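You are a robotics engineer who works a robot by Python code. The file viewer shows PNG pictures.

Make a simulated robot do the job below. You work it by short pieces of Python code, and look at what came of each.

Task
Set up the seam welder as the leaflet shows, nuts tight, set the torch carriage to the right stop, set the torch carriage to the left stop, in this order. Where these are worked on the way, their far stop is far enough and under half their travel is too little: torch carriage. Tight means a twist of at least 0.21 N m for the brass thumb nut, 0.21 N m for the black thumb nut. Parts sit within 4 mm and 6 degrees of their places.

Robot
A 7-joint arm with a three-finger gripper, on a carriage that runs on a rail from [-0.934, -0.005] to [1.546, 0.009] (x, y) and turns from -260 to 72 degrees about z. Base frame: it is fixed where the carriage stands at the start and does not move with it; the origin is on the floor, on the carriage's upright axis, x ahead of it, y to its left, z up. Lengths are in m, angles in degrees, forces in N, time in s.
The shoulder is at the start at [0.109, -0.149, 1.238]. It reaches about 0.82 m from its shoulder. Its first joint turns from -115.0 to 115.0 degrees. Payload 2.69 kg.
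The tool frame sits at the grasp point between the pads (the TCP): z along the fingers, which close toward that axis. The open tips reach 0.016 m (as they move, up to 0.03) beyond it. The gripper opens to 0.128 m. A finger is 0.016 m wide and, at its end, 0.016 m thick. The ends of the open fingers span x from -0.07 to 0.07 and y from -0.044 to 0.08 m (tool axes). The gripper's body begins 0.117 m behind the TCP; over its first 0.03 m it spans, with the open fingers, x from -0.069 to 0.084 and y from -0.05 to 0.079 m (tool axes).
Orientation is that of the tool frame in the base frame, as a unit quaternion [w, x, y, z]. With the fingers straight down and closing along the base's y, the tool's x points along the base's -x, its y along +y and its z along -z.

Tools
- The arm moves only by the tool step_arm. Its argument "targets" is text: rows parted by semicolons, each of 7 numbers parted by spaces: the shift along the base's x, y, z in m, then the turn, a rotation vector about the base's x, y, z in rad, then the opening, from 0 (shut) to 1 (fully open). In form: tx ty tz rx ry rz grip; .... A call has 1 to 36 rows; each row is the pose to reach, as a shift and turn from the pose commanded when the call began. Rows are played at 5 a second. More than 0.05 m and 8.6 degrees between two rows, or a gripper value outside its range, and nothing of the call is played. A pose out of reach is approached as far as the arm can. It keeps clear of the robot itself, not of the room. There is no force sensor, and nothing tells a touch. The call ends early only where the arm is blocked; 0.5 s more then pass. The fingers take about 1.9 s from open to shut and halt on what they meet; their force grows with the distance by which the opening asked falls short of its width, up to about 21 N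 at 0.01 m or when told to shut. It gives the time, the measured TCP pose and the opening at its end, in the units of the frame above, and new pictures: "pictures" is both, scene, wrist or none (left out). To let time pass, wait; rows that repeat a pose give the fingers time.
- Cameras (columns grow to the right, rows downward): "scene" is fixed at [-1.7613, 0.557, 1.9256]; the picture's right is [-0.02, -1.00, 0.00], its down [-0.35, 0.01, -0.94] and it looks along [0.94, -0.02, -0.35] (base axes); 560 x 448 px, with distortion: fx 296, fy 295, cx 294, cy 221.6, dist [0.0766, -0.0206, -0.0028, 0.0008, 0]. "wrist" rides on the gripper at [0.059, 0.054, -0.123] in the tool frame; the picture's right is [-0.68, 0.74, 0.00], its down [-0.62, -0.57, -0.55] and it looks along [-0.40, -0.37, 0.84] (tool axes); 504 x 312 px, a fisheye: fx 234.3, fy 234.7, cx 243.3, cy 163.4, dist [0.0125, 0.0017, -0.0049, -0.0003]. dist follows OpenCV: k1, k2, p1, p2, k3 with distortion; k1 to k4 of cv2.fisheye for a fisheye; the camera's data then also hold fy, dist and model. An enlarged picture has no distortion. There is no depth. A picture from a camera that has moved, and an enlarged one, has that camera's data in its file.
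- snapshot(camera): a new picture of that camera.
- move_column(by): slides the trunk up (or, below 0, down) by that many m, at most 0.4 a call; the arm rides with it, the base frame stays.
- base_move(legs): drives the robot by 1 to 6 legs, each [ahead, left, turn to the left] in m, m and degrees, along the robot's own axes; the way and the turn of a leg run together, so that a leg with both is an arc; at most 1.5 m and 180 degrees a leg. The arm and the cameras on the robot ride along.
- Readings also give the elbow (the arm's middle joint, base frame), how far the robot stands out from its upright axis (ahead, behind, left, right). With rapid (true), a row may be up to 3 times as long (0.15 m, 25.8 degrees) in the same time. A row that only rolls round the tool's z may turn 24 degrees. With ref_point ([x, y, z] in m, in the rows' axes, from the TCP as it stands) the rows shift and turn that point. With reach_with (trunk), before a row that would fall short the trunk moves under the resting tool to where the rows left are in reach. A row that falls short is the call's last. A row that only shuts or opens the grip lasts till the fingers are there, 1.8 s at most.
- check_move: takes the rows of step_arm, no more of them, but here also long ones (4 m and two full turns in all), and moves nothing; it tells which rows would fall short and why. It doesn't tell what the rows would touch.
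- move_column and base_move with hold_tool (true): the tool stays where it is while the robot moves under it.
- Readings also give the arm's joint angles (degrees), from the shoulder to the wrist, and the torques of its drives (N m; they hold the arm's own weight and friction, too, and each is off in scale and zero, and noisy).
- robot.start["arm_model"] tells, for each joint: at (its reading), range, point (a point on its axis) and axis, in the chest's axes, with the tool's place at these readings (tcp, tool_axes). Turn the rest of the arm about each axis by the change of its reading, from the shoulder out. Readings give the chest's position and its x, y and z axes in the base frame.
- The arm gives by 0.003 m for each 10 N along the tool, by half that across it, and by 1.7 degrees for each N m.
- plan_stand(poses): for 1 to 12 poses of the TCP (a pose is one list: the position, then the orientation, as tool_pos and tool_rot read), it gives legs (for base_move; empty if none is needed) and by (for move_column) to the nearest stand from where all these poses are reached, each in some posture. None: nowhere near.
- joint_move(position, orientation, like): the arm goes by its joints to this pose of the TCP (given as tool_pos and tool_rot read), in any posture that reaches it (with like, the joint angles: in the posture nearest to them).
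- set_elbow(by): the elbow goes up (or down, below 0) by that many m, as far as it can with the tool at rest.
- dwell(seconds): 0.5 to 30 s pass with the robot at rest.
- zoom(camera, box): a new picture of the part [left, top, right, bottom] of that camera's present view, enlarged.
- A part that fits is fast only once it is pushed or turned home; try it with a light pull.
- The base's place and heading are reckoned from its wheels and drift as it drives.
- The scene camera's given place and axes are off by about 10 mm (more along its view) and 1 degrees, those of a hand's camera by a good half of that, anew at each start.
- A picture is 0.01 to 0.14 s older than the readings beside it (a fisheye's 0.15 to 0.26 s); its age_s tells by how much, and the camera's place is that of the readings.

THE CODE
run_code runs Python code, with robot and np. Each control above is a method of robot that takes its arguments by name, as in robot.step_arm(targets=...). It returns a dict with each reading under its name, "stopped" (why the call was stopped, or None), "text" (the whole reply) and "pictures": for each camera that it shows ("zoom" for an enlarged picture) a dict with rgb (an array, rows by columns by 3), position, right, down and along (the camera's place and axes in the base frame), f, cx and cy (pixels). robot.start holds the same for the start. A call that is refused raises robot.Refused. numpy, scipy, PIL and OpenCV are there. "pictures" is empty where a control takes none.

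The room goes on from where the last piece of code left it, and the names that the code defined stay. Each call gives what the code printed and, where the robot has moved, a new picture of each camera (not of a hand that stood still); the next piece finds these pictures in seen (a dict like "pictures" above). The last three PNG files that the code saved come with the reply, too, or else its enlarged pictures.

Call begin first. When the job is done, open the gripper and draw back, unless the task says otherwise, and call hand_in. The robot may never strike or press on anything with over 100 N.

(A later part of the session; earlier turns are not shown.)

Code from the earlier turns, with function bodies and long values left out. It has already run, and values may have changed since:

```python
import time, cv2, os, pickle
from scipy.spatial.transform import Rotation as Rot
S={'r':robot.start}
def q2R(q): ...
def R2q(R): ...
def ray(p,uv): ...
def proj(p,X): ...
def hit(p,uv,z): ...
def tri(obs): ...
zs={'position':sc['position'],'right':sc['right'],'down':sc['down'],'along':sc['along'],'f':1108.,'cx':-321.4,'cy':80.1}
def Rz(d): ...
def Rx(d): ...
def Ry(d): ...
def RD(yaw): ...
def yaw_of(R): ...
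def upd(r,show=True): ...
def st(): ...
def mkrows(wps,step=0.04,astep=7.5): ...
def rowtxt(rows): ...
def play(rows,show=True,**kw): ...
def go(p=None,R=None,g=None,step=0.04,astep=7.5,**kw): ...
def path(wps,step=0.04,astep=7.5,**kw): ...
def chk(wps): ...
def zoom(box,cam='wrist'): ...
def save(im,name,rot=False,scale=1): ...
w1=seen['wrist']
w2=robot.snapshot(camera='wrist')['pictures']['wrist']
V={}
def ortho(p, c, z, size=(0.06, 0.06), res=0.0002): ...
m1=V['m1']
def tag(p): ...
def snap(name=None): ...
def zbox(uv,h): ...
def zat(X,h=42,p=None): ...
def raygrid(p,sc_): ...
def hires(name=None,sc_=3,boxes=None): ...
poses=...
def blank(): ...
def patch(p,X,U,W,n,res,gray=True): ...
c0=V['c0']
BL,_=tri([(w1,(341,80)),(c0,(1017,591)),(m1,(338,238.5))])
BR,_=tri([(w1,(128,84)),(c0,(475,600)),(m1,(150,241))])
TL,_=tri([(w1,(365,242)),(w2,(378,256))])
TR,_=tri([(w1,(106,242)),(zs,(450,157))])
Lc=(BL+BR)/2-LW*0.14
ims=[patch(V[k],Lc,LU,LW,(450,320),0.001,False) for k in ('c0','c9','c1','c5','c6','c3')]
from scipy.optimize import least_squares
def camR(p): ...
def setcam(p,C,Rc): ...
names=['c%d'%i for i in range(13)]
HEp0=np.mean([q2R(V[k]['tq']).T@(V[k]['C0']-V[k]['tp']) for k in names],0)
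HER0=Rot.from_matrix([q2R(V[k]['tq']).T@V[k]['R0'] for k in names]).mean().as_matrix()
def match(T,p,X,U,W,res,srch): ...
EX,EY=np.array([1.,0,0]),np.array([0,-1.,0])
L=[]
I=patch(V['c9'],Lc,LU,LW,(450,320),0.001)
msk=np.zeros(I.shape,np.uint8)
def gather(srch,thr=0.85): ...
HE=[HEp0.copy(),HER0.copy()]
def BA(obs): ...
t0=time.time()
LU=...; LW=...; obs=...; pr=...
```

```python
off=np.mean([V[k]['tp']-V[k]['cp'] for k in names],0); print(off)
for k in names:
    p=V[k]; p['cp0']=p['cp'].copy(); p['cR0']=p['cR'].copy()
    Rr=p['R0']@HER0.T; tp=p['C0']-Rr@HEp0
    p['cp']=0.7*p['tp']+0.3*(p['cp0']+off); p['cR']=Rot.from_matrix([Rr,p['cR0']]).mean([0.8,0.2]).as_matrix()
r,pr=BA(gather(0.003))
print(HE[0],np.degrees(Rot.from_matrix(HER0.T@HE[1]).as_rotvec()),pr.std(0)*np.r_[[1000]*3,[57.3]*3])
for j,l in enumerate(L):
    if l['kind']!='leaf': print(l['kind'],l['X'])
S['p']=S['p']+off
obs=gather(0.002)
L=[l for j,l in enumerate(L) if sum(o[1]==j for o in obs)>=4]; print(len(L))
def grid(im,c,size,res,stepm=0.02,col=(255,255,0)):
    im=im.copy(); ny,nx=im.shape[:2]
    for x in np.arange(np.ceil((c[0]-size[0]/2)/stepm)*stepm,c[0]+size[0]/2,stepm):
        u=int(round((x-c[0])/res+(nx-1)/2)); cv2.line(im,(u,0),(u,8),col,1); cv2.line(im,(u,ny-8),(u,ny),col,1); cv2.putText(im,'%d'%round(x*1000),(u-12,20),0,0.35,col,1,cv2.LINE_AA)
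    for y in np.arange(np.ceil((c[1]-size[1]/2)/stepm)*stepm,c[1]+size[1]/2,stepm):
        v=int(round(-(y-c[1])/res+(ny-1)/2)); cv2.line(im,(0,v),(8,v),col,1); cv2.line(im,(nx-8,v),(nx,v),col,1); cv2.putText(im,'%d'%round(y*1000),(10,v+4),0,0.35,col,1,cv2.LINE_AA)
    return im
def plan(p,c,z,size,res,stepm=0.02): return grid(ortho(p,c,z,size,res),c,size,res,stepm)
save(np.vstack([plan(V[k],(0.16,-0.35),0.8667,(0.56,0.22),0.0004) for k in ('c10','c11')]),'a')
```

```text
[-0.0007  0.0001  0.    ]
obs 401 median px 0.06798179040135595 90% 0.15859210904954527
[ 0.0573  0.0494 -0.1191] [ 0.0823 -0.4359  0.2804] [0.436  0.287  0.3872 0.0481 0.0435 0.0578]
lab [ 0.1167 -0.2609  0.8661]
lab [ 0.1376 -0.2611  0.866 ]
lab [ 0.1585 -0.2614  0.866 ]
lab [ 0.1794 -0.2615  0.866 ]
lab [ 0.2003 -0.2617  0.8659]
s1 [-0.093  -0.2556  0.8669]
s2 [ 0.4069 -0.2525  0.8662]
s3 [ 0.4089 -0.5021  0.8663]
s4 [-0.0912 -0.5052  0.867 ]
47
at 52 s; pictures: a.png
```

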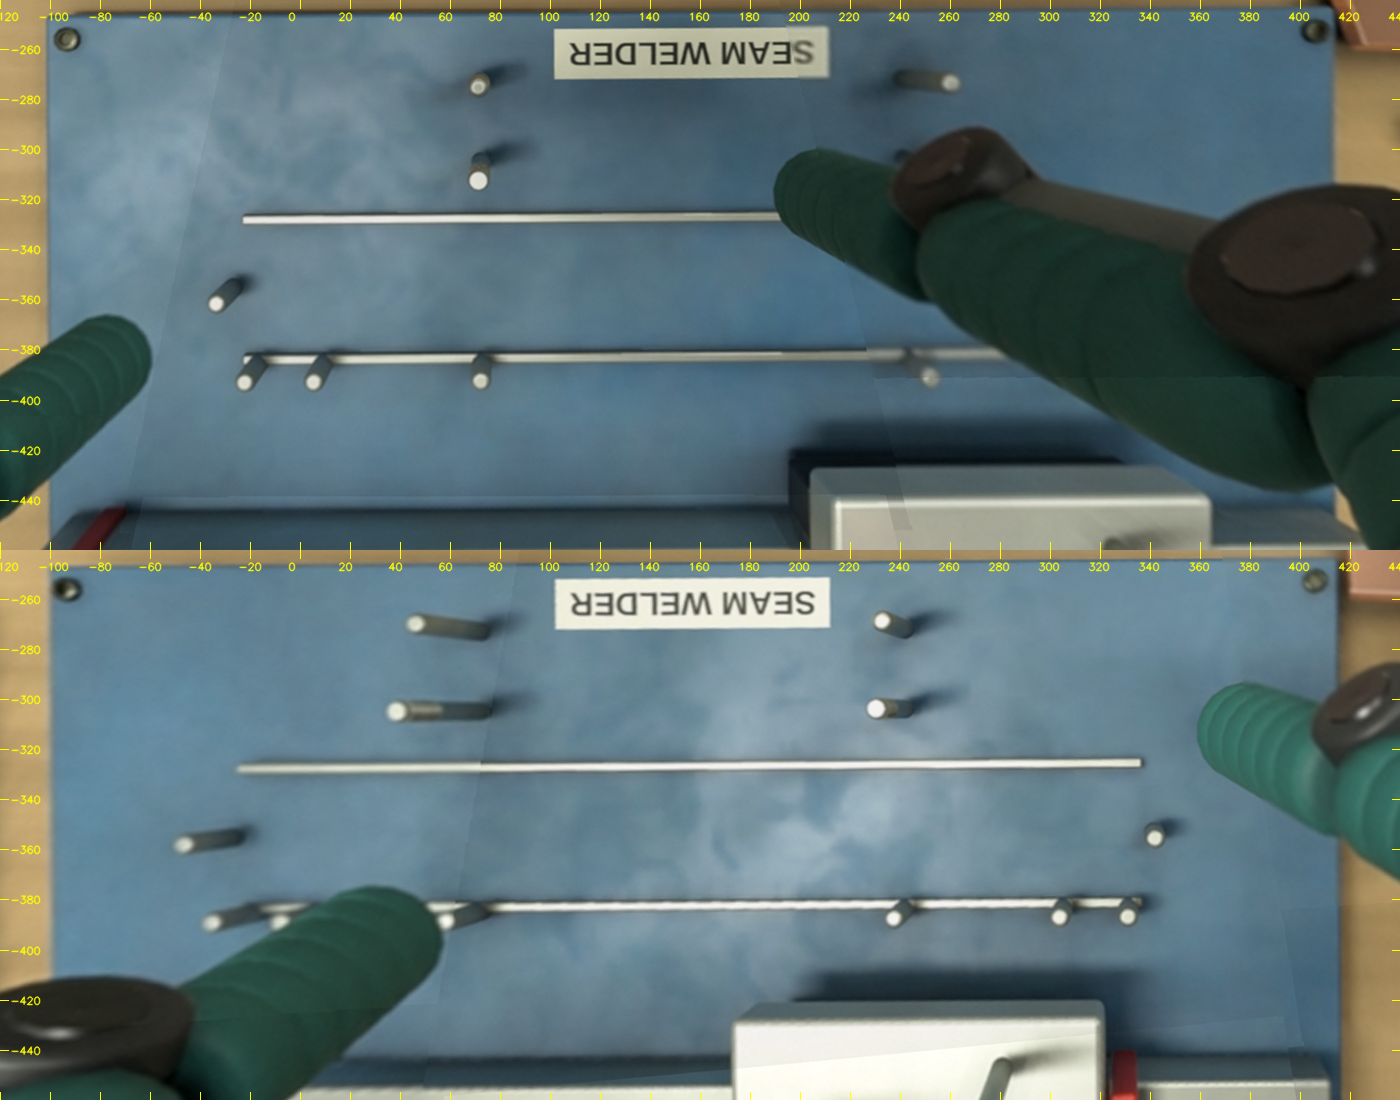

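```python
from scipy.ndimage import map_coordinates, gaussian_filter1d
def sampleRGB(p,uv):
    uv=np.asarray(uv,np.float32); sh=uv.shape[:-1]
    o=cv2.remap(p['rgb'].astype(np.float32) if 'f32' not in p else p['f32'],uv[...,0].reshape(sh[0],-1),uv[...,1].reshape(sh[0],-1),cv2.INTER_LINEAR)
    return o.reshape(sh+(3,))
def edges(p,P,N,rng,pol=0,thr=3.0):
    # P: 3D edge points, N: 3D outward normals; returns pixel of the edge, pixel normal, strength
    a=proj(p,P); b=proj(p,P+N*1e-4); T=np.cross(N,edges.axis) if edges.T is None else edges.T
    t=proj(p,P+T*1e-4)-a; t/=np.linalg.norm(t,axis=1,keepdims=True)+1e-12
    n=np.stack([-t[:,1],t[:,0]],1); sg=np.sign(((b-a)*n).sum(1)); n*=sg[:,None]
    ppm=p['f']/np.linalg.norm(P.mean(0)-p['position']); m=max(2.0,rng*ppm)
    s=np.arange(-m-2,m+2.01,0.25)
    uv=a[:,None,:]+s[None,:,None]*n[:,None,:]
    I=sum(sampleRGB(p,uv+t[:,None,:]*k) for k in(-1,0,1))/3
    G=gaussian_filter1d(I,3,axis=1,order=1)*4
    g=np.linalg.norm(G,axis=2)/1.73 if pol==0 else np.maximum(G.mean(2)*pol,0)
    g[:,:8]=0; g[:,-8:]=0
    i=g.argmax(1); k=np.arange(len(i)); gm=g[k,i]; gl=g[k,i-1]; gr=g[k,np.minimum(i+1,len(s)-1)]
    d=0.5*(gl-gr)/np.minimum(gl-2*gm+gr,-1e-6)
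    H,W=p['rgb'].shape[:2]
    ok=(gm>thr)&(i>8)&(i<len(s)-9)&(a[:,0]>3)&(a[:,1]>3)&(a[:,0]<W-4)&(a[:,1]<H-4)
    return a+(s[i]+d*0.25)[:,None]*n,n,ok,ppm
edges.T=None; edges.axis=np.array([0,0,1.])
def fitmodel(model,x0,pics,free=None,rngs=(0.002,0.001,0.0006),pol=0,thr=3.0,prior=0.01,verbose=False):
    x=np.array(x0,float); free=list(range(len(x))) if free is None else free
    for rng in rngs:
        D=[]
        for p in pics:
            P,N,T=model(x,p); edges.T=T
            e,n,ok,ppm=edges(p,P,N,rng,pol,thr); D.append((p,e,n,ok,ppm))
        xs=x.copy()
        def f(y):
            xx=xs.copy(); xx[free]=y
            return np.concatenate([(((proj(p,model(xx,p)[0])-e)*n).sum(1)/ppm*1000)[ok] for p,e,n,ok,ppm in D]+[(y-xs[free])/prior*0.1])
        s=least_squares(f,x[free],loss='cauchy',f_scale=max(0.1,rng*150),x_scale=1e-3); x[free]=s.x
    r=f(s.x)[:-len(free)]
    fitmodel.info=(len(r),float(np.round(np.median(np.abs(r)),3)) if len(r) else None,float(np.round((np.abs(r)<0.2).mean(),2)) if len(r) else None)
    return x
TH=np.linspace(0,2*np.pi,48,endpoint=False)
def m_circ(x,p=None):
    N=np.stack([np.cos(TH),np.sin(TH),0*TH],1); return x[:3]+N*x[3],N,np.stack([-np.sin(TH),np.cos(TH),0*TH],1)
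def draw(p,P,im=None,col=(255,0,255),r=0):
    im=p['rgb'].copy() if im is None else im
    for u,v in proj(p,P): cv2.circle(im,(int(round(u*16)),int(round(v*16))),int(r*16)+4,col,-1,cv2.LINE_AA,4)
    return im
def pv(k,u,v,c=(0.16,-0.35),size=(0.56,0.22),res=0.0004,z=0.8667):
    return (V[k],proj(V[k],[c[0]+(u-(size[0]/res-1)/2)*res,c[1]-(v-(size[1]/res-1)/2)*res,z]))
PIN={}
pairs=dict(heelR=((478,86),(416,624)),studR=((478,180),(397,711)),heelL=((951,82),(882,621)),endR=((216,303),(184,845)),bk1=((245,382),(212,923)),bk3=((481,381),(446,920)),bk4=((930,377),(894,918)))
for k,(a,b) in pairs.items():
    X,e=tri([pv('c10',*a),pv('c11',b[0],b[1]-550)]); PIN[k]=np.r_[X,0.0025]
PIN['studL']=np.r_[hit(*pv('c11',876,708-550),PIN['studR'][2]),0.003]
for k,uv in dict(endL=(1155,837),bk5=(1059,917),bk6=(1128,916)).items(): PIN[k]=np.r_[hit(*pv('c11',uv[0],uv[1]-550),PIN['bk1'][2]),0.0025]
PIN['bk2']=np.r_[hit(*pv('c10',314,382),PIN['bk1'][2]),0.0025]
for k,(a,b) in dict(cs1=((1145,447),(418,162)),cs2=((1113,548),(408,195))).items():
    X,e=tri([(V['c0'],a),(V['c12'],(b[0]*3+1,b[1]*3+1))]); print(k,X,e); PIN[k]=np.r_[X,0.003]
pics=[V[k] for k in names]
for k in PIN:
    PIN[k]=fitmodel(m_circ,PIN[k],pics,pol=-1,thr=6,rngs=(0.002,0.001,0.0006,0.0005)); print(k,PIN[k],fitmodel.info)
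blank()
```

```text
cs1 [ 0.2911 -0.429   0.9802] [0.0012 0.0012]
cs2 [ 0.2932 -0.4915  0.9782] [0.0004 0.0004]
heelR [ 0.072  -0.2728  0.8991  0.0026] (528, 0.082, 0.88)
studR [ 0.0722 -0.3047  0.9081  0.003 ] (576, 0.042, 0.95)
heelL [ 0.2417 -0.2716  0.8988  0.0026] (452, 0.143, 0.67)
endR [-0.0268 -0.3552  0.8853  0.0026] (572, 0.095, 0.82)
bk1 [-0.0162 -0.3848  0.8851  0.0025] (576, 0.09, 0.83)
bk3 [ 0.0726 -0.3843  0.8853  0.0026] (624, 0.076, 0.87)
bk4 [ 0.2423 -0.3833  0.8849  0.0026] (596, 0.158, 0.57)
studL [ 0.2419 -0.3037  0.9078  0.003 ] (336, 0.084, 0.91)
endL [ 0.3415 -0.3529  0.885   0.0026] (374, 0.144, 0.63)
bk5 [ 0.3052 -0.3829  0.885   0.0027] (383, 0.149, 0.57)
bk6 [ 0.3312 -0.3827  0.8849  0.0027] (372, 0.148, 0.63)
bk2 [ 0.0097 -0.3846  0.8853  0.0026] (619, 0.101, 0.81)
cs1 [ 0.2867 -0.4274  0.9836  0.0023] (192, 0.316, 0.36)
cs2 [ 0.2916 -0.4892  0.9803  0.0029] (126, 0.252, 0.43)
at 52 s; pictures: none, as the robot has not moved
```

```python
S['T']=(np.eye(3),np.zeros(3))   # readings -> bench (odometry correction)
def readpose(p):
    if 'C0' not in p:
        p['C0']=np.array(p['position']).copy(); p['R0']=Rot.from_matrix(camR(p)).as_matrix()
    Rr=p['R0']@HER0.T
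    return p['tp'],Rr
def fix(p):
    tp,Rr=readpose(p); A,b=S['T']
    tp=A@tp+b; Rr=A@Rr
    settool(p,tp,Rr); return p
def settool(p,tp,Rt):
    p['T']=np.array(tp); p['RT']=Rt; setcam(p,tp+Rt@HE[0],Rt@HE[1])
def intool(p):
    q=dict(p); setcam(q,HE[0],HE[1]); return q
for k in names:
    p=V[k]; p['RT']=camR(p)@HE[1].T; p['T']=p['position']-p['RT']@HE[0]
def grip(g,n=1):
    return play([(S['p'],S['R'],g)]*n,show=False)
go((0.08,-0.36,1.08),RD(-47.7))
F={}
for g in (1.0,0.7,0.5,0.35,0.2,0.1,0.0):
    grip(g); r=robot.dwell(seconds=0.5); upd(r,False)
    F[g]=intool(hires(boxes=[[120,50,280,210],[220,50,380,210],[170,110,330,270]])); F[g]['w']=r['gripper_width']; print(g,r['gripper_width'])
save(np.vstack([np.hstack([F[g]['rgb'][150:750,400:1150][::2,::2] for g in gs]) for gs in ((0.7,0.5,0.35),(0.2,0.1,0.0))]),'a')
save(F[0.2]['rgb'],'b')
```

```text
t=53 pos [ 0.0803 -0.3592  1.0798] err mm [ 0.3  0.8 -0.2] roterr [-0.2  0.2 -0.2] yaw -47.9 w 0.1277 J [44.8, 65.1, 13.0, 131.8, -10.7, 40.5, -72.4] stop None
1.0 0.1277
0.7 0.09
0.5 0.064
0.35 0.0448
0.2 0.0259
0.1 0.0127
0.0 0.0024
at 63 s; pictures: scene, wrist, a.png, b.png
```

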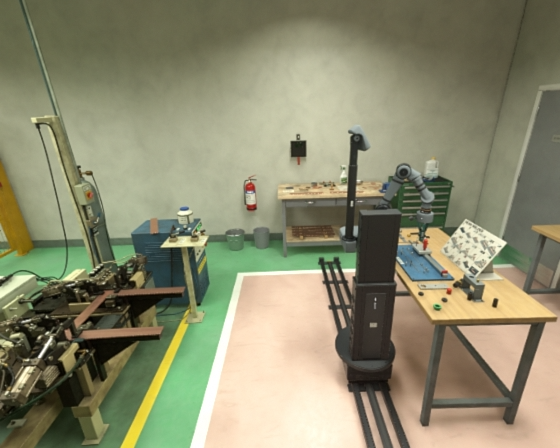

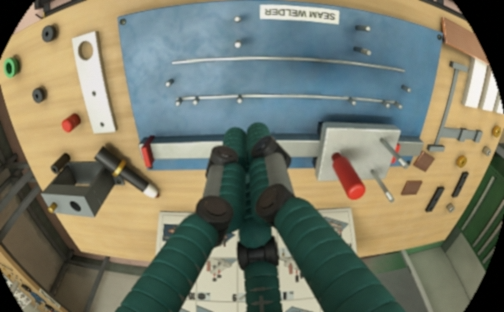

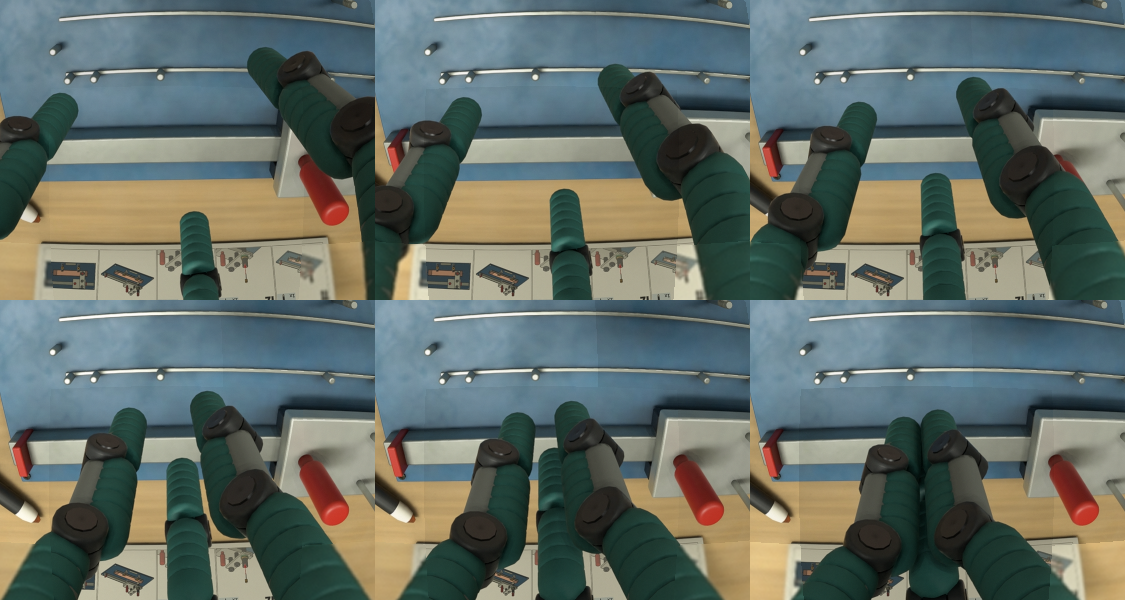

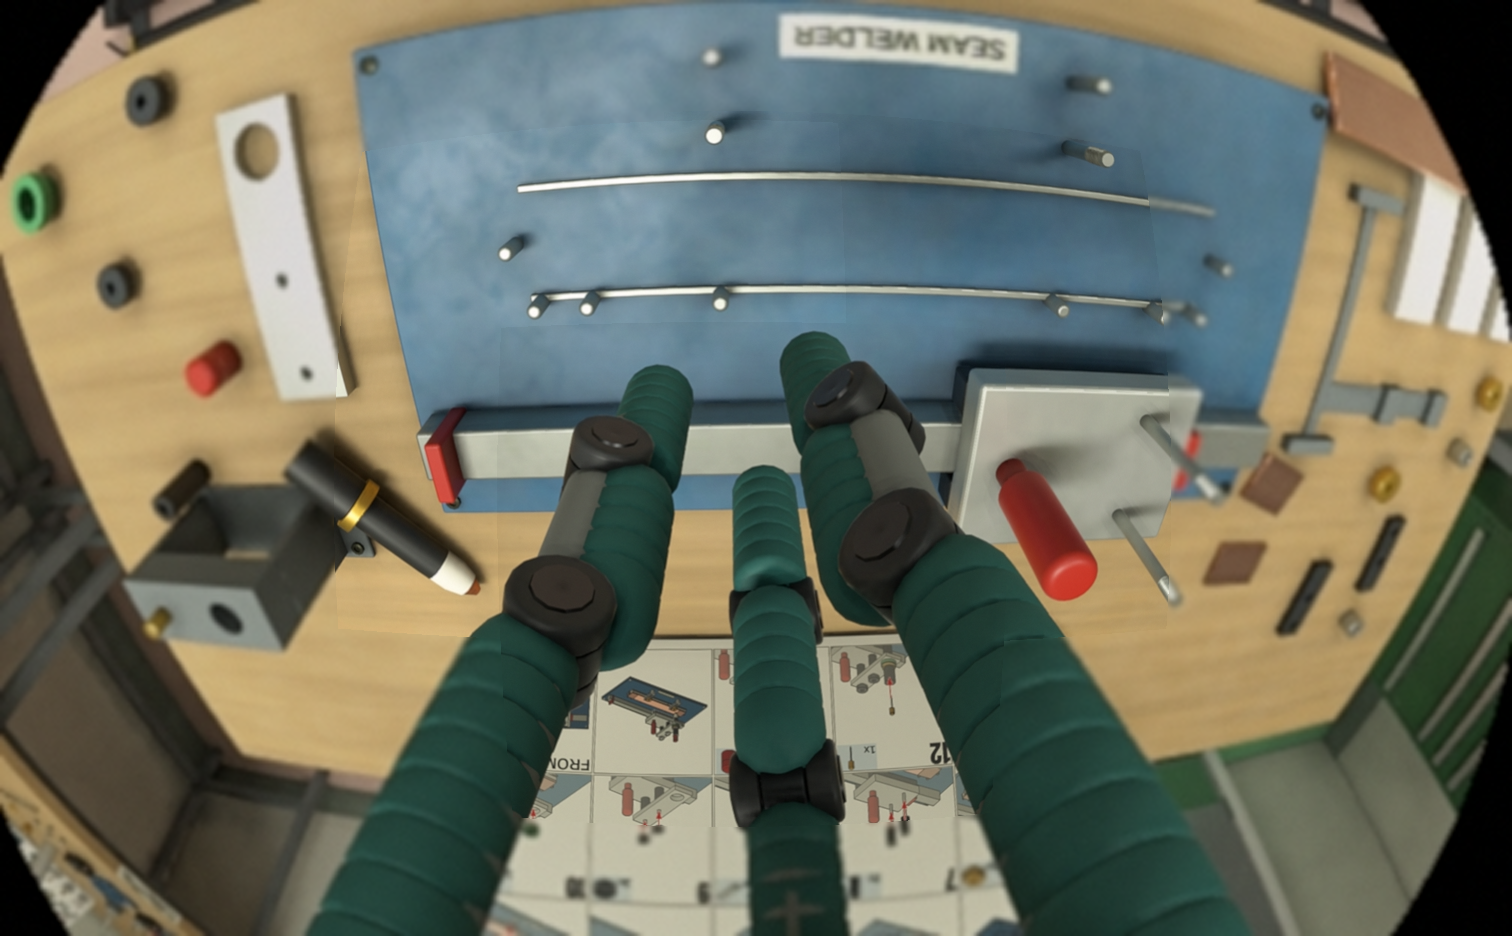

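```python
def fdir(a): return np.array([np.cos(np.radians(a)),np.sin(np.radians(a)),0])
def tipmask(p):
    im=p['rgb'].astype(np.float32); 
    return ((im[...,1]>im[...,0]*1.35)&(im[...,1]>im[...,2]*1.0))
ims=[]
for g in (0.5,0.2):
    p=F[g]; rho=p['w']/2+0.008
    row=[]
    for a in (330,210,90):
        c=fdir(a)*rho
        im=p['rgb'].copy()
        for z,col in ((0.03,(255,0,255)),(0.025,(255,255,0)),(0.02,(0,255,255)),(0.01,(255,255,255))):
            draw(p,m_circ(np.r_[c[:2],z,0.008])[0],im,col)
        u,v=proj(p,np.r_[c[:2],0.02]).astype(int)
        row.append(cv2.resize(im[v-70:v+70,u-70:u+70],None,fx=3,fy=3,interpolation=cv2.INTER_CUBIC))
    ims.append(np.hstack(row))
save(np.vstack(ims),'a')
```

```text
at 63 s; pictures: a.png
```

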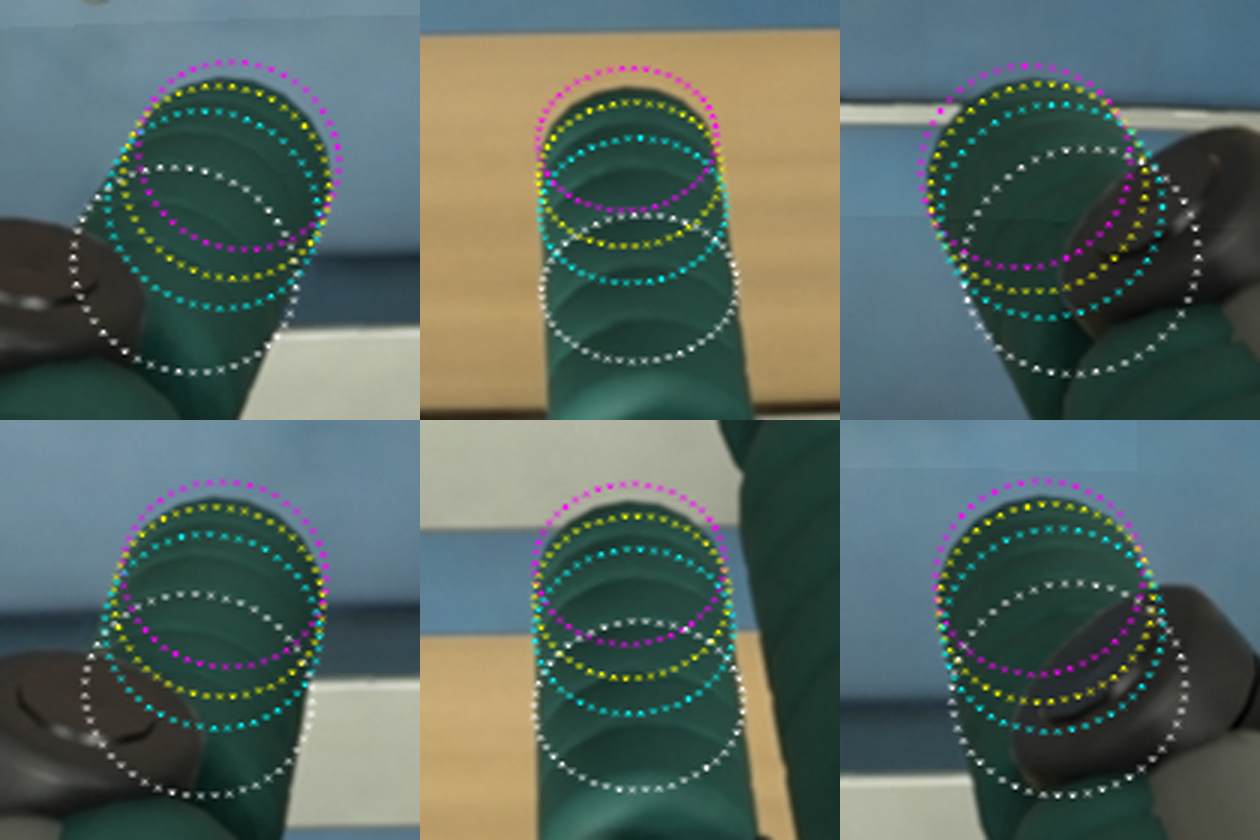

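```python
def fit_tip(p,a,w,z0=0.026):
    rho=w/2+0.008; c=fdir(a)*rho
    away=c[:2]-HE[0][:2]; aw=np.arctan2(away[1],away[0])+np.pi
    th=aw+np.linspace(-1.5,1.5,31); N=np.stack([np.cos(th),np.sin(th),0*th],1); T=np.stack([-np.sin(th),np.cos(th),0*th],1)
    m=lambda x,p_:(x[:3]+N*x[3],N,T)
    x=fitmodel(m,[c[0],c[1],z0,0.008],[p],free=[2],rngs=(0.003,0.0015,0.0008),pol=1,thr=2)
    return x[2]
for g in F:
    print(g,F[g]['w'],[round(fit_tip(F[g],a,F[g]['w'],{1.0:0.014,0.7:0.024}.get(g,0.027)),4) for a in (330,210,90)])
grip(1.0)
go((0.2,-0.36,1.12),RD(-47.7))
r=robot.base_move(legs=[[0.3,0,0]]); upd(r); print(r['text'])
```

```text
1.0 0.1277 [np.float64(0.0136), np.float64(0.0141), np.float64(0.0135)]
0.7 0.09 [np.float64(0.0236), np.float64(0.0242), np.float64(0.0236)]
0.5 0.064 [np.float64(0.0265), np.float64(0.0271), np.float64(0.0266)]
0.35 0.0448 [np.float64(0.0273), np.float64(0.0277), np.float64(0.0273)]
0.2 0.0259 [np.float64(0.0267), np.float64(0.0271), np.float64(0.0266)]
0.1 0.0127 [np.float64(0.0256), np.float64(0.0257), np.float64(0.0256)]
0.0 0.0024 [np.float64(0.0241), np.float64(0.0143), np.float64(0.0241)]
t=66 pos [ 0.2014 -0.3603  1.1186] err mm [ 1.4 -0.3 -1.4] roterr [-0.2  0.3 -0.1] yaw -47.8 w 0.1277 J [32.4, 55.4, 9.6, 124.2, -14.6, 53.6, -53.9] stop None
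t=68 pos [ 0.5007 -0.3567  1.1193] err mm [300.7   3.3  -0.7] roterr [-0.  -0.1  0.2] yaw -47.5 w 0.1277 J [32.6, 55.6, 9.4, 124.5, -14.2, 53.5, -54.5] stop None
time: 68.4
tool_pos: [0.5007, -0.3567, 1.1193]
tool_rot: [0.001, 0.403, 0.915, 0.0]
gripper_width: 0.1277
joint angles: [32.6, 55.6, 9.4, 124.5, -14.2, 53.5, -54.5]
joint torques: [0.84, 0.0, -8.74, -4.78, 0.01, -0.19, -0.12]
elbow: [0.4952, -0.1642, 1.5359]
trunk travel left (down, up): [-0.875, 0.115]
robot x, y, heading: [0.2982, 0.0008, 0.2]
stands out: [1.456, 1.445, 0.222, 0.447]
chest position: [0.2989, 0.0014, 1.2572]
chest axes: [[1.0, 0.0034, 0.0004], [-0.0034, 1.0, 0.0], [-0.0004, 0.0, 1.0]]
at 68 s; pictures: scene, wrist
```

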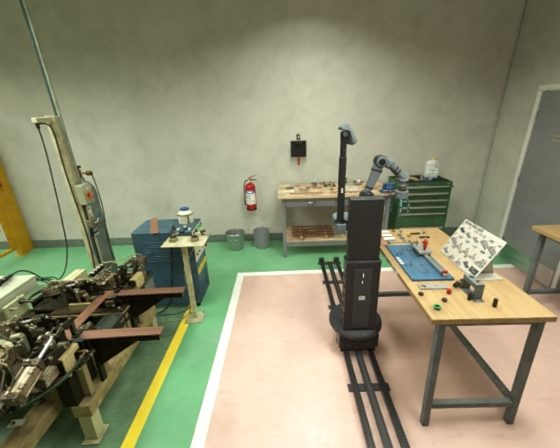

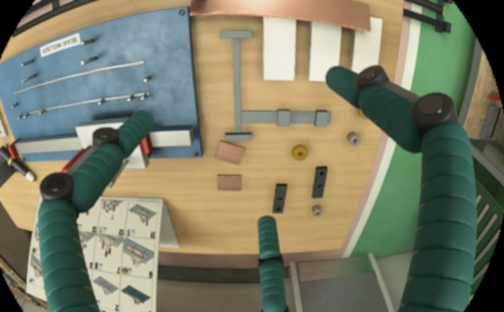

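```python
TIPW=[0.0024,0.0127,0.0259,0.0448,0.064,0.09,0.1277]; TIPZ=[0.0265,0.028,0.0291,0.0298,0.029,0.0261,0.016]
def tipz(w): return float(np.interp(w,TIPW,TIPZ))
def rd():
    r=S['r'];A,b=S['T']; return A@np.array(r['tool_pos'])+b, A@q2R(r['tool_rot'])
def st():
    r=S['r']; p,Rm=rd()
    e=np.degrees(Rot.from_matrix(Rm@S['R'].T).as_rotvec())
    print('t=%.0f'%r['time'],'pos',p,'err',np.round((p-S['p'])*1000,1),np.round(e,1),'yaw %.1f'%yaw_of(Rm),'w',r['gripper_width'],'J',np.round(r['joint angles']).astype(int),r['stopped'] or '')
def rowtxt(rows):
    A=S['T'][0]
    return '; '.join(' '.join('%.5f'%x for x in list(A.T@(p-S['p']))+list(A.T@Rot.from_matrix(R@S['R'].T).as_rotvec())+[g]) for p,R,g in rows)
def play(rows,show=True,**kw):
    i=0
    while i<len(rows):
        n=0
        while i+n<len(rows) and n<36 and Rot.from_matrix(rows[i+n][1]@S['R'].T).magnitude()<2.9: n+=1
        ch=rows[i:i+n]; i+=n
        r=robot.step_arm(targets=rowtxt(ch),**kw)
        S['p'],S['R'],S['g']=ch[-1]
        S['r']=r
        if r['stopped']:
            print('STOPPED',r['stopped']); S['p'],S['R']=rd(); st()
            raise RuntimeError('stopped: '+str(r['stopped']))
    if show: st()
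    return r
def wait(s=0.6,show=False): upd(robot.dwell(seconds=s),show)
def resync(): S['p'],S['R']=rd()
def loc(p,srchs=(0.004,0.0015),usepins=True,verbose=True,sig=(0.0007,0.0015)):
    T0,R0_=p['T'].copy(),p['RT'].copy()
    for sr in srchs:
        X=[];U=[]
        for l in L:
            m=match(l['T'],p,l['X'],l['U'],l['W'],l['res'],int(sr/l['res']))
            if m is not None and m[1]>0.82: X.append(l['X']);U.append(m[0])
        nl=len(X)
        if usepins and sr<0.0025:
            for k,c in PIN.items():
                if k in loc.skip: continue
                uv=proj(p,c[:3]); H,W=p['rgb'].shape[:2]
                if not(20<uv[0]<W-20 and 20<uv[1]<H-20) or not p['ok'][int(uv[1]),int(uv[0])]: continue
                try: x=fitmodel(m_circ,c,[p],free=[0,1],pol=-1,thr=6,rngs=(0.0015,0.0007))
                except Exception: continue
                if fitmodel.info[0]>30 and fitmodel.info[2]>0.7 and np.linalg.norm(x-c)<0.002: X.append(c[:3]);U.append(proj(p,x[:3]))
        if len(X)<3:
            if verbose: print('loc: too few',len(X))
            return None
        X=np.array(X);U=np.array(U)
        def f(x):
            q=dict(p); settool(q,T0+x[:3],Rot.from_rotvec(x[3:]).as_matrix()@R0_)
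            r=(proj(q,X)-U)/(0.08*p.get('sc',1)); nn=np.linalg.norm(r,axis=1,keepdims=True)
            r=r*np.sqrt(np.log1p(nn**2/4)*4)/np.maximum(nn,1e-9)
            return np.r_[r.ravel(),x[:3]/sig[0],x[3:]/sig[1]]
        def f0(x):
            q=dict(p); settool(q,T0+x[:3],Rot.from_rotvec(x[3:]).as_matrix()@R0_)
            return np.r_[((proj(q,X)-U)/(0.08*p.get('sc',1))).ravel(),x[:3]/sig[0],x[3:]/sig[1]]
        x=least_squares(f0,np.zeros(6),x_scale=1e-3,loss='soft_l1',f_scale=3).x
        x=least_squares(f,x,x_scale=1e-3).x
        settool(p,T0+x[:3],Rot.from_rotvec(x[3:]).as_matrix()@R0_)
    res=np.linalg.norm(proj(p,X)-U,axis=1)
    if verbose: print('loc n=%d+%d'%(nl,len(X)-nl),'res %.2f'%np.median(res),'d',np.round(x[:3]*1000,2),np.round(np.degrees(x[3:]),2))
    return x
loc.skip={'cs1','cs2'}
def look(name=None,do=True,boxes=None,**kw):
    p=fix(hires(name,boxes=boxes))
    if do: loc(p,**kw)
    return p
def register(ps):
    # planar correction from several located pictures
    Rs=[p['RT']@readpose(p)[1].T for p in ps]; rv=Rot.from_matrix(Rs).mean().as_rotvec()
    A=Rot.from_rotvec([0,0,rv[2]]).as_matrix(); d=np.array([p['T']-A@p['tp'] for p in ps]); b=d.mean(0)
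    print('register rot',np.degrees(rv),'b',b*1000,'sd',d.std(0)*1000); b[2]=0
    S['T']=(A,b)
    # commanded pose from the average of readings
    return A,b
wait(); resync(); S['R']=RD(yaw_of(S['R']))
ps=[]
for pp,RR in (((0.36,-0.36,1.10),RD(-75)),((0.25,-0.36,1.10),Rx(10)@RD(-47.7)),((0.12,-0.36,1.08),RD(-30)),((0.45,-0.38,1.10),Rx(15)@RD(-80))):
    go(pp,RR,show=False); wait(show=True); ps.append(look('d%d'%len(ps),srchs=(0.012,0.004,0.0015),sig=(0.005,0.01)))
register(ps)
print([np.round((p['T']-p['cp'])*1000,1) for p in ps],[np.round(np.degrees(Rot.from_matrix(p['RT']@p['cR'].T).as_rotvec()),2) for p in ps])
blank()
```

```text
t=71 pos [ 0.3627 -0.3571  1.1009] err [2.7 2.9 0.9] [-0.2  0.5 -0.1] yaw -75.1 w 0.1277 J [ 46  68  11 128 -13  48 -50] 
loc n=28+7 res 0.13 d [-1.03 -0.2  -0.35] [-0.07  0.11  0.03]
t=73 pos [ 0.2526 -0.3584  1.1004] err [2.6 1.6 0.4] [-0.1  0.2 -0. ] yaw -47.3 w 0.1277 J [ 64  60  20 115 -24  63 -88] 
loc n=29+10 res 0.09 d [-1.56 -1.21 -0.48] [ 0.04 -0.03  0.07]
t=75 pos [ 0.1197 -0.3609  1.0802] err [-0.3 -0.9  0.2] [-0.2  0.1 -0. ] yaw -30.0 w 0.1277 J [  80   63   25  112  -13   51 -126] 
loc n=32+7 res 0.12 d [ 0.39  0.84 -0.04] [-0.02  0.02  0.05]
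t=78 pos [ 0.4498 -0.3792  1.1017] err [-0.2  0.8  1.7] [-0.1  0.1  0.1] yaw -79.6 w 0.1277 J [ 43  51  25 108 -22  73 -34] 
loc n=12+3 res 0.10 d [ 0.22 -1.1  -1.08] [-0.14  0.11 -0.05]
register rot [-0.0471  0.0529  0.0273] b [-0.6709 -0.5603 -0.4886] sd [0.822  0.8663 0.3777]
[array([1.7, 2.7, 0.5]), array([ 1. ,  0.4, -0.1]), array([ 0.1, -0.1,  0.2]), array([ 0. , -0.3,  0.6])] [array([-0.27,  0.4 , -0.05]), array([-0.22,  0.11,  0.1 ]), array([-0.34,  0.12,  0.  ]), array([-0.09,  0.19,  0.06])]
at 78 s; pictures: scene, wrist
```

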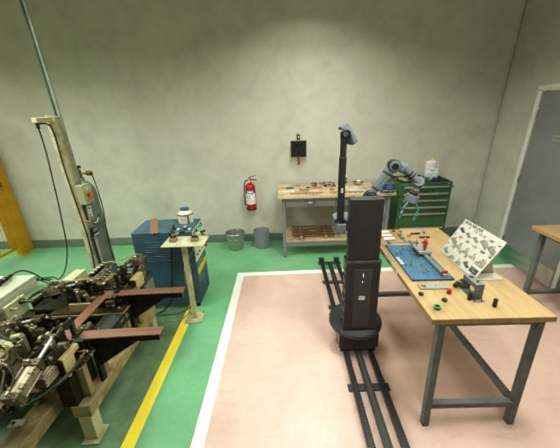

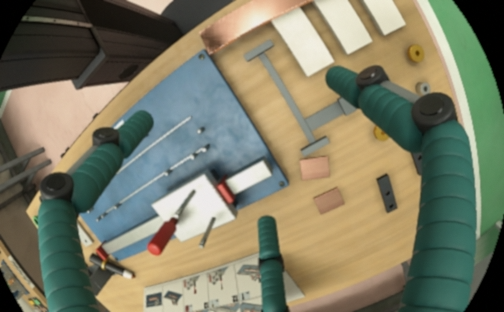

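```python
S['R']=Rot.from_rotvec(np.radians([-0.22,0.2,0.03])).as_matrix()@S['R']; S['p']=S['p']+np.array([0.6,0.5,0.3])*1e-3
for i,(pp,RR) in enumerate((((0.56,-0.30,1.04),Rx(15)@RD(-47.7)),((0.58,-0.44,1.03),Rx(10)@RD(-47.7)),((0.60,-0.30,1.04),RD(-125)),((0.50,-0.30,1.06),RD(35)))):
    go(pp,RR,show=False); wait(show=True); look('e%d'%i)
save(V['e0']['rgb'],'a'); save(V['e2']['rgb'],'b')
```

```text
t=80 pos [ 0.5571 -0.3016  1.0391] err [-2.9 -1.6 -0.9] [ 0.1  0.1 -0.1] yaw -46.8 w 0.1277 J [ 29  50  27 124  -9  51 -48] 
loc n=9+1 res 0.09 d [0.79 1.02 0.27] [-0.03  0.05  0.01]
t=82 pos [ 0.5771 -0.4402  1.03  ] err [-2.9 -0.2 -0. ] [-0.  -0.1 -0.1] yaw -47.4 w 0.1277 J [ 39  38  42  94 -14  63 -48] 
loc n=4+1 res 0.06 d [ 0.36 -0.41 -0.62] [ 0.02 -0.05  0.  ]
t=85 pos [ 0.5988 -0.3015  1.041 ] err [-1.2 -1.5  1. ] [-0. -0. -0.] yaw -125.0 w 0.1277 J [  8  66  24 126  -9  34  43] 
loc n=16+1 res 0.09 d [ 0.12  0.7  -0.19] [-0.02 -0.01 -0.09]
t=90 pos [ 0.4987 -0.3017  1.0603] err [-1.3 -1.7  0.3] [-0.2  0.2 -0.1] yaw 34.9 w 0.1277 J [  19   73   15  136   -9   33 -135] 
loc: too few 0
at 90 s; pictures: scene, wrist, a.png, b.png
```

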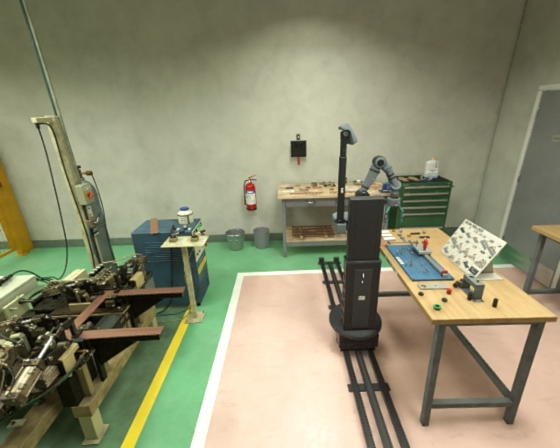

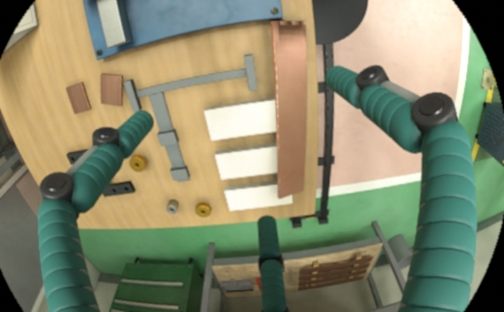

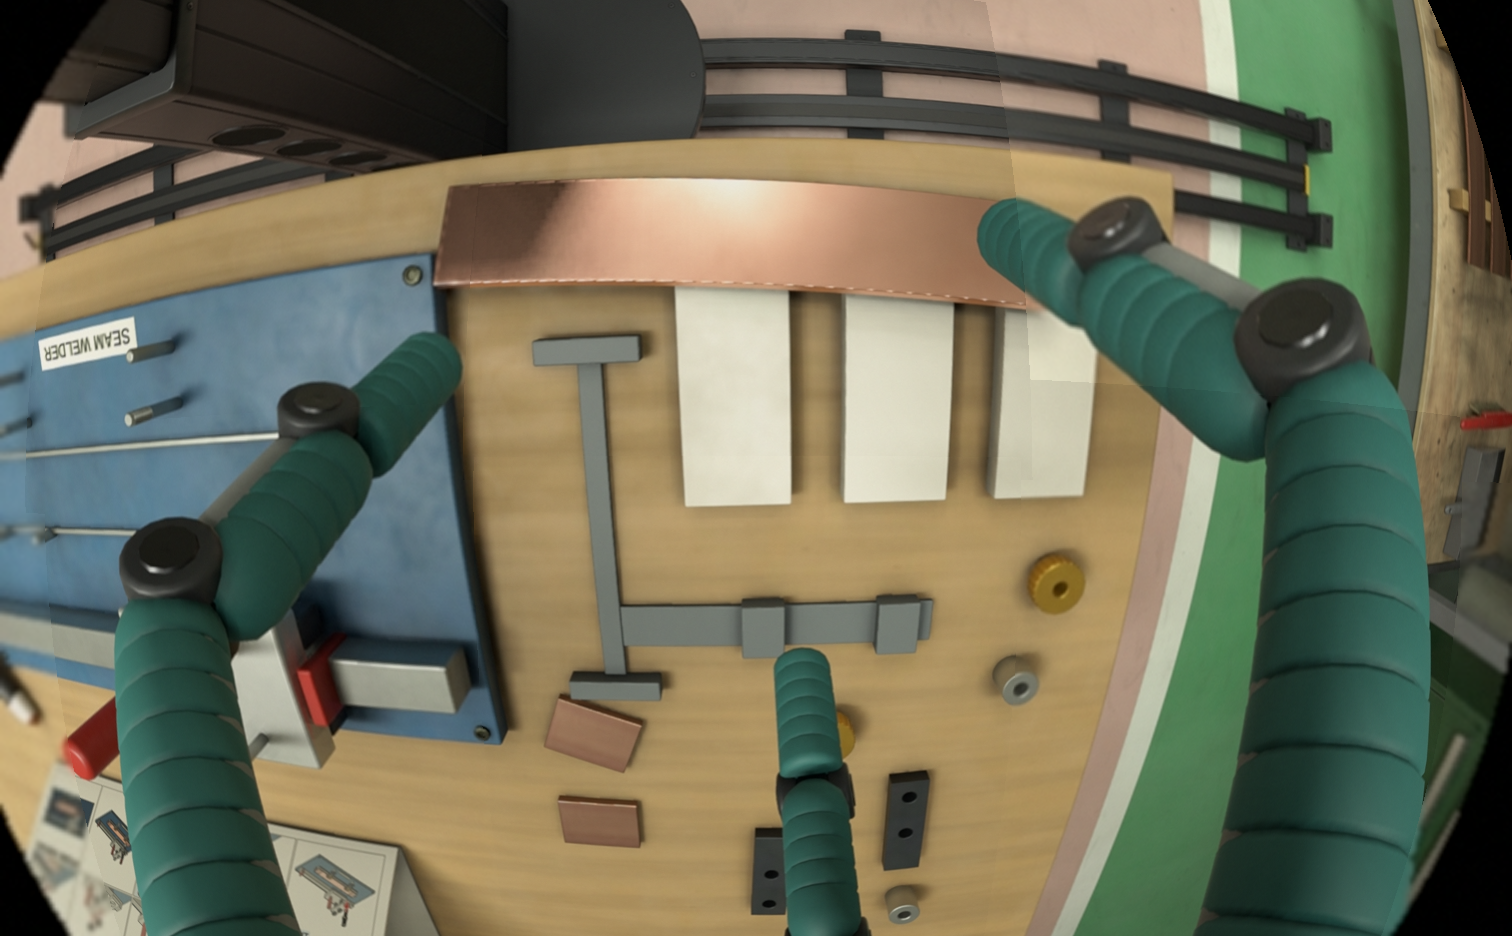

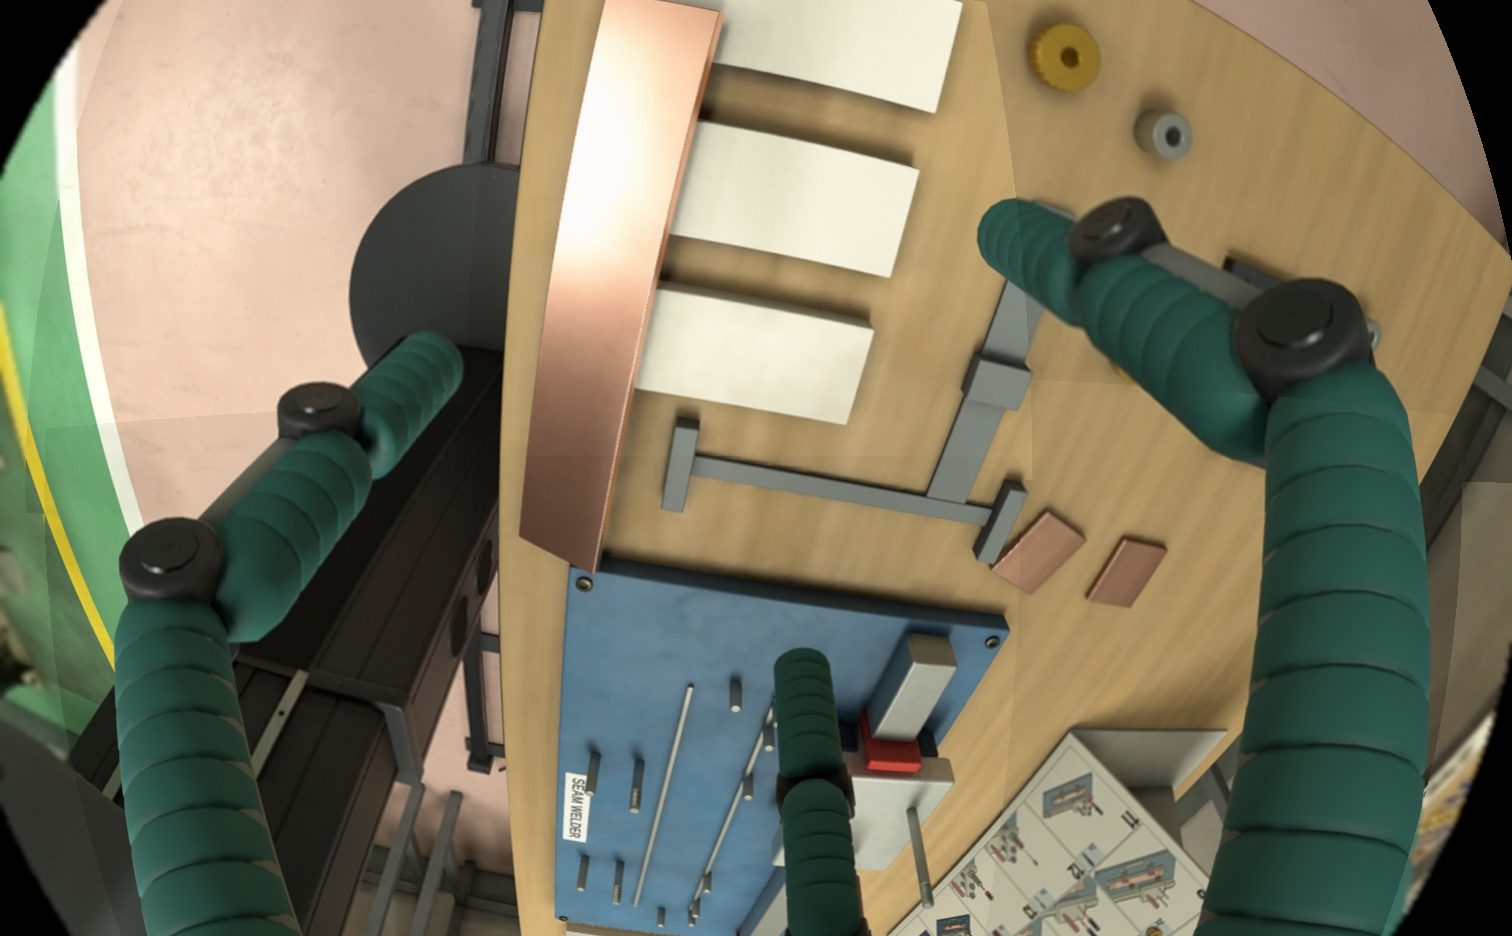

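```python
e0,e1,e2,e3=[V['e%d'%i] for i in range(4)]
for k,(a,b) in dict(t1a=((685,506),(846,423)),t1b=((791,503),(873,328)),t2a=((845,502),(890,276)),t2b=((945,499),(918,170)),t3a=((995,497),(935,112)),
  stripA=((450,186),(520,535)),stripB=((435,283),(594,571)),rackA=((533,343),(663,509)),rackA2=((639,339),(677,421)),rackB=((571,699),(990,564)),rackB2=((661,699),(1026,490)),
  blk=((743,657),(1018,409)),tab1=((545,744),(1030,593)),tab1b=((624,771),(1085,539)),tab2=((562,844),(1129,606)),tab2b=((640,847),(1166,549)),nut=((1060,588),(1070,57)),sp=((1019,688),(1173,136)),platecorner=((500,743),(1009,630))).items():
    X,e=tri([(e0,a),(e2,b)]); print(k,X,np.round(e*1000,1))
save(np.hstack([plan(e0,(0.58,-0.40),0.865,(0.36,0.42),0.0005),plan(e1,(0.58,-0.40),0.86,(0.36,0.42),0.0005)]),'a')
```

```text
t1a [ 0.5301 -0.3679  0.8609] [0.1 0.1]
t1b [ 0.5802 -0.3664  0.862 ] [0.3 0.3]
t2a [ 0.6058 -0.3664  0.8622] [0.1 0.1]
t2b [ 0.6545 -0.3647  0.8638] [0.1 0.1]
t3a [ 0.6806 -0.3647  0.863 ] [0.3 0.3]
stripA [ 0.422  -0.2121  0.8534] [0.3 0.3]
stripB [ 0.4188 -0.2578  0.8687] [0.2 0.2]
rackA [ 0.4626 -0.289   0.8617] [0.2 0.2]
rackA2 [ 0.5112 -0.2888  0.8557] [0.8 0.8]
rackB [ 0.4642 -0.4758  0.8646] [0.9 0.9]
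rackB2 [ 0.5127 -0.4783  0.8594] [0.6 0.6]
blk [ 0.557  -0.4524  0.859 ] [0.1 0.1]
tab1 [ 0.4405 -0.5185  0.8539] [0.3 0.3]
tab1b [ 0.4866 -0.5351  0.8551] [0.2 0.2]
tab2 [ 0.4373 -0.6066  0.85  ] [1.4 1.4]
tab2b [ 0.4907 -0.6002  0.8557] [0.5 0.5]
nut [ 0.7239 -0.4148  0.8649] [0.3 0.3]
sp [ 0.7105 -0.476   0.8651] [0.2 0.2]
platecorner [ 0.416  -0.5123  0.8629] [0. 0.]
at 90 s; pictures: a.png
```

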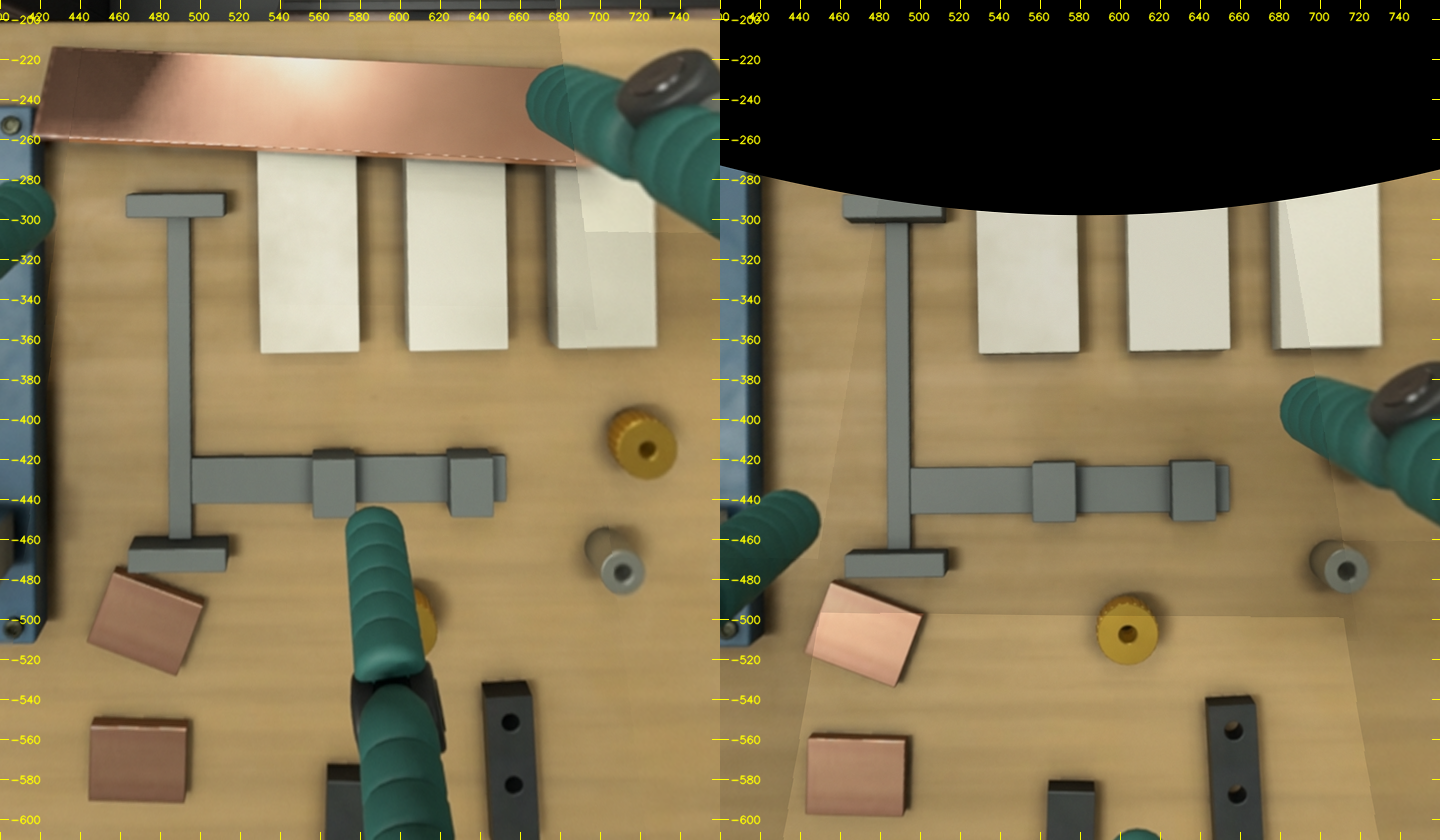

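```python
def rectR(x): return Rot.from_euler('ZYX',[x[3],x[4],x[5]]).as_matrix()
def m_rect(x,p=None,n=24,sides=(0,1,2,3)):
    # x: cx,cy,cz(top),yaw,pitch,roll,L,W
    R=rectR(x); s=np.linspace(-0.44,0.44,n); P=[];N=[];T=[]
    for i,(d,t,a,b) in enumerate((((1,0,0),(0,1,0),x[6],x[7]),((-1,0,0),(0,1,0),x[6],x[7]),((0,1,0),(1,0,0),x[7],x[6]),((0,-1,0),(1,0,0),x[7],x[6]))):
        if i not in sides: continue
        d=R@np.array(d,float);t=R@np.array(t,float)
        P.append(x[:3]+d*a/2+s[:,None]*t*b); N.append(np.tile(d,(n,1))); T.append(np.tile(t,(n,1)))
    return np.vstack(P),np.vstack(N),np.vstack(T)
def m_box(h,sides=(0,1,2,3)):
    # silhouette of a box: top edges on the far sides, bottom edges on the near sides
    def m(x,p):
        P,N,T=m_rect(x,sides=sides); hh=h if h is not None else x[8]
        key=id(p)
        if key not in m.c: m.c[key]=((p['position']-P)*N).sum(1)>0
        return P-m.c[key][:,None]*rectR(x)[:,2]*hh,N,T
    m.c={}
    return m
def crop(p,P,pad=25,sc=1,im=None):
    im=draw(p,P) if im is None else im
    uv=proj(p,P); l,t=np.maximum(uv.min(0)-pad,0).astype(int); r_,b=(uv.max(0)+pad).astype(int)
    return cv2.resize(im[t:b,l:r_],None,fx=sc,fy=sc,interpolation=cv2.INTER_CUBIC)
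def hcat(ims,H=None):
    H=H or max(i.shape[0] for i in ims)
    return np.hstack([cv2.resize(i,(max(1,int(i.shape[1]*H/i.shape[0])),H),interpolation=cv2.INTER_CUBIC) for i in ims])
loc(e3,srchs=(0.002,))
O={}
d2r=np.pi/180
for k,c in dict(t1=0.554,t2=0.629,t3=0.704).items():
    O[k]=fitmodel(lambda x,p:m_rect(x,sides=(1,2,3)),[c,-0.3065,0.862,90.5*d2r,0,0,0.12,0.05],[e0,e1,e2,e3],free=[0,1,2,3,7],rngs=(0.003,0.0015,0.0008)); print(k,O[k],np.degrees(O[k][3]),fitmodel.info)
for k,c in dict(tab1=(0.4725,-0.508,-20),tab2=(0.468,-0.580,0)).items():
    O[k]=fitmodel(m_rect,[c[0],c[1],0.855,c[2]*d2r,0,0,0.048,0.04],[e0,e1,e2,e3],free=[0,1,2,3,6,7],rngs=(0.004,0.002,0.001)); print(k,O[k],np.degrees(O[k][3]),fitmodel.info)
O['strip']=fitmodel(m_rect,[0.56,-0.241,0.861,-2.6*d2r,0,-18*d2r,0.28,0.048],[e0,e2,e3,V['d3']],rngs=(0.004,0.002,0.001)); print(O['strip'],np.degrees(O['strip'][3:6]),fitmodel.info)
save(hcat([crop(e3,m_rect(O['strip'])[0]),crop(e2,m_rect(O['strip'])[0]),crop(e1,np.vstack([m_rect(O[k])[0] for k in('tab1','tab2')]))],800),'a')
save(crop(e0,m_rect(O['strip'])[0],sc=2),'b')
```

```text
loc: too few 0
t1 [ 0.5541 -0.3069  0.8632  1.5888  0.      0.      0.12    0.0498] 91.03414004084846 (226, 0.073, 0.74)
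t2 [ 0.629  -0.3057  0.8632  1.5894  0.      0.      0.12    0.0498] 91.06736601444773 (219, 0.094, 0.66)
t3 [ 0.7031 -0.3041  0.8642  1.5888  0.      0.      0.12    0.0494] 91.03149538249036 (203, 0.161, 0.6)
tab1 [ 0.4701 -0.5094  0.8557 -0.3572  0.      0.      0.0486  0.0387] -20.463793892694945 (311, 0.107, 0.58)
tab2 [ 0.4656 -0.5824  0.8546 -0.0224  0.      0.      0.0497  0.0394] -1.286082010587328 (314, 0.104, 0.74)
[ 0.5618 -0.2418  0.8667 -0.0459 -0.0099 -0.3715  0.2796  0.0497] [ -2.6319  -0.5655 -21.2859] (260, 0.169, 0.54)
at 90 s; pictures: a.png, b.png
```

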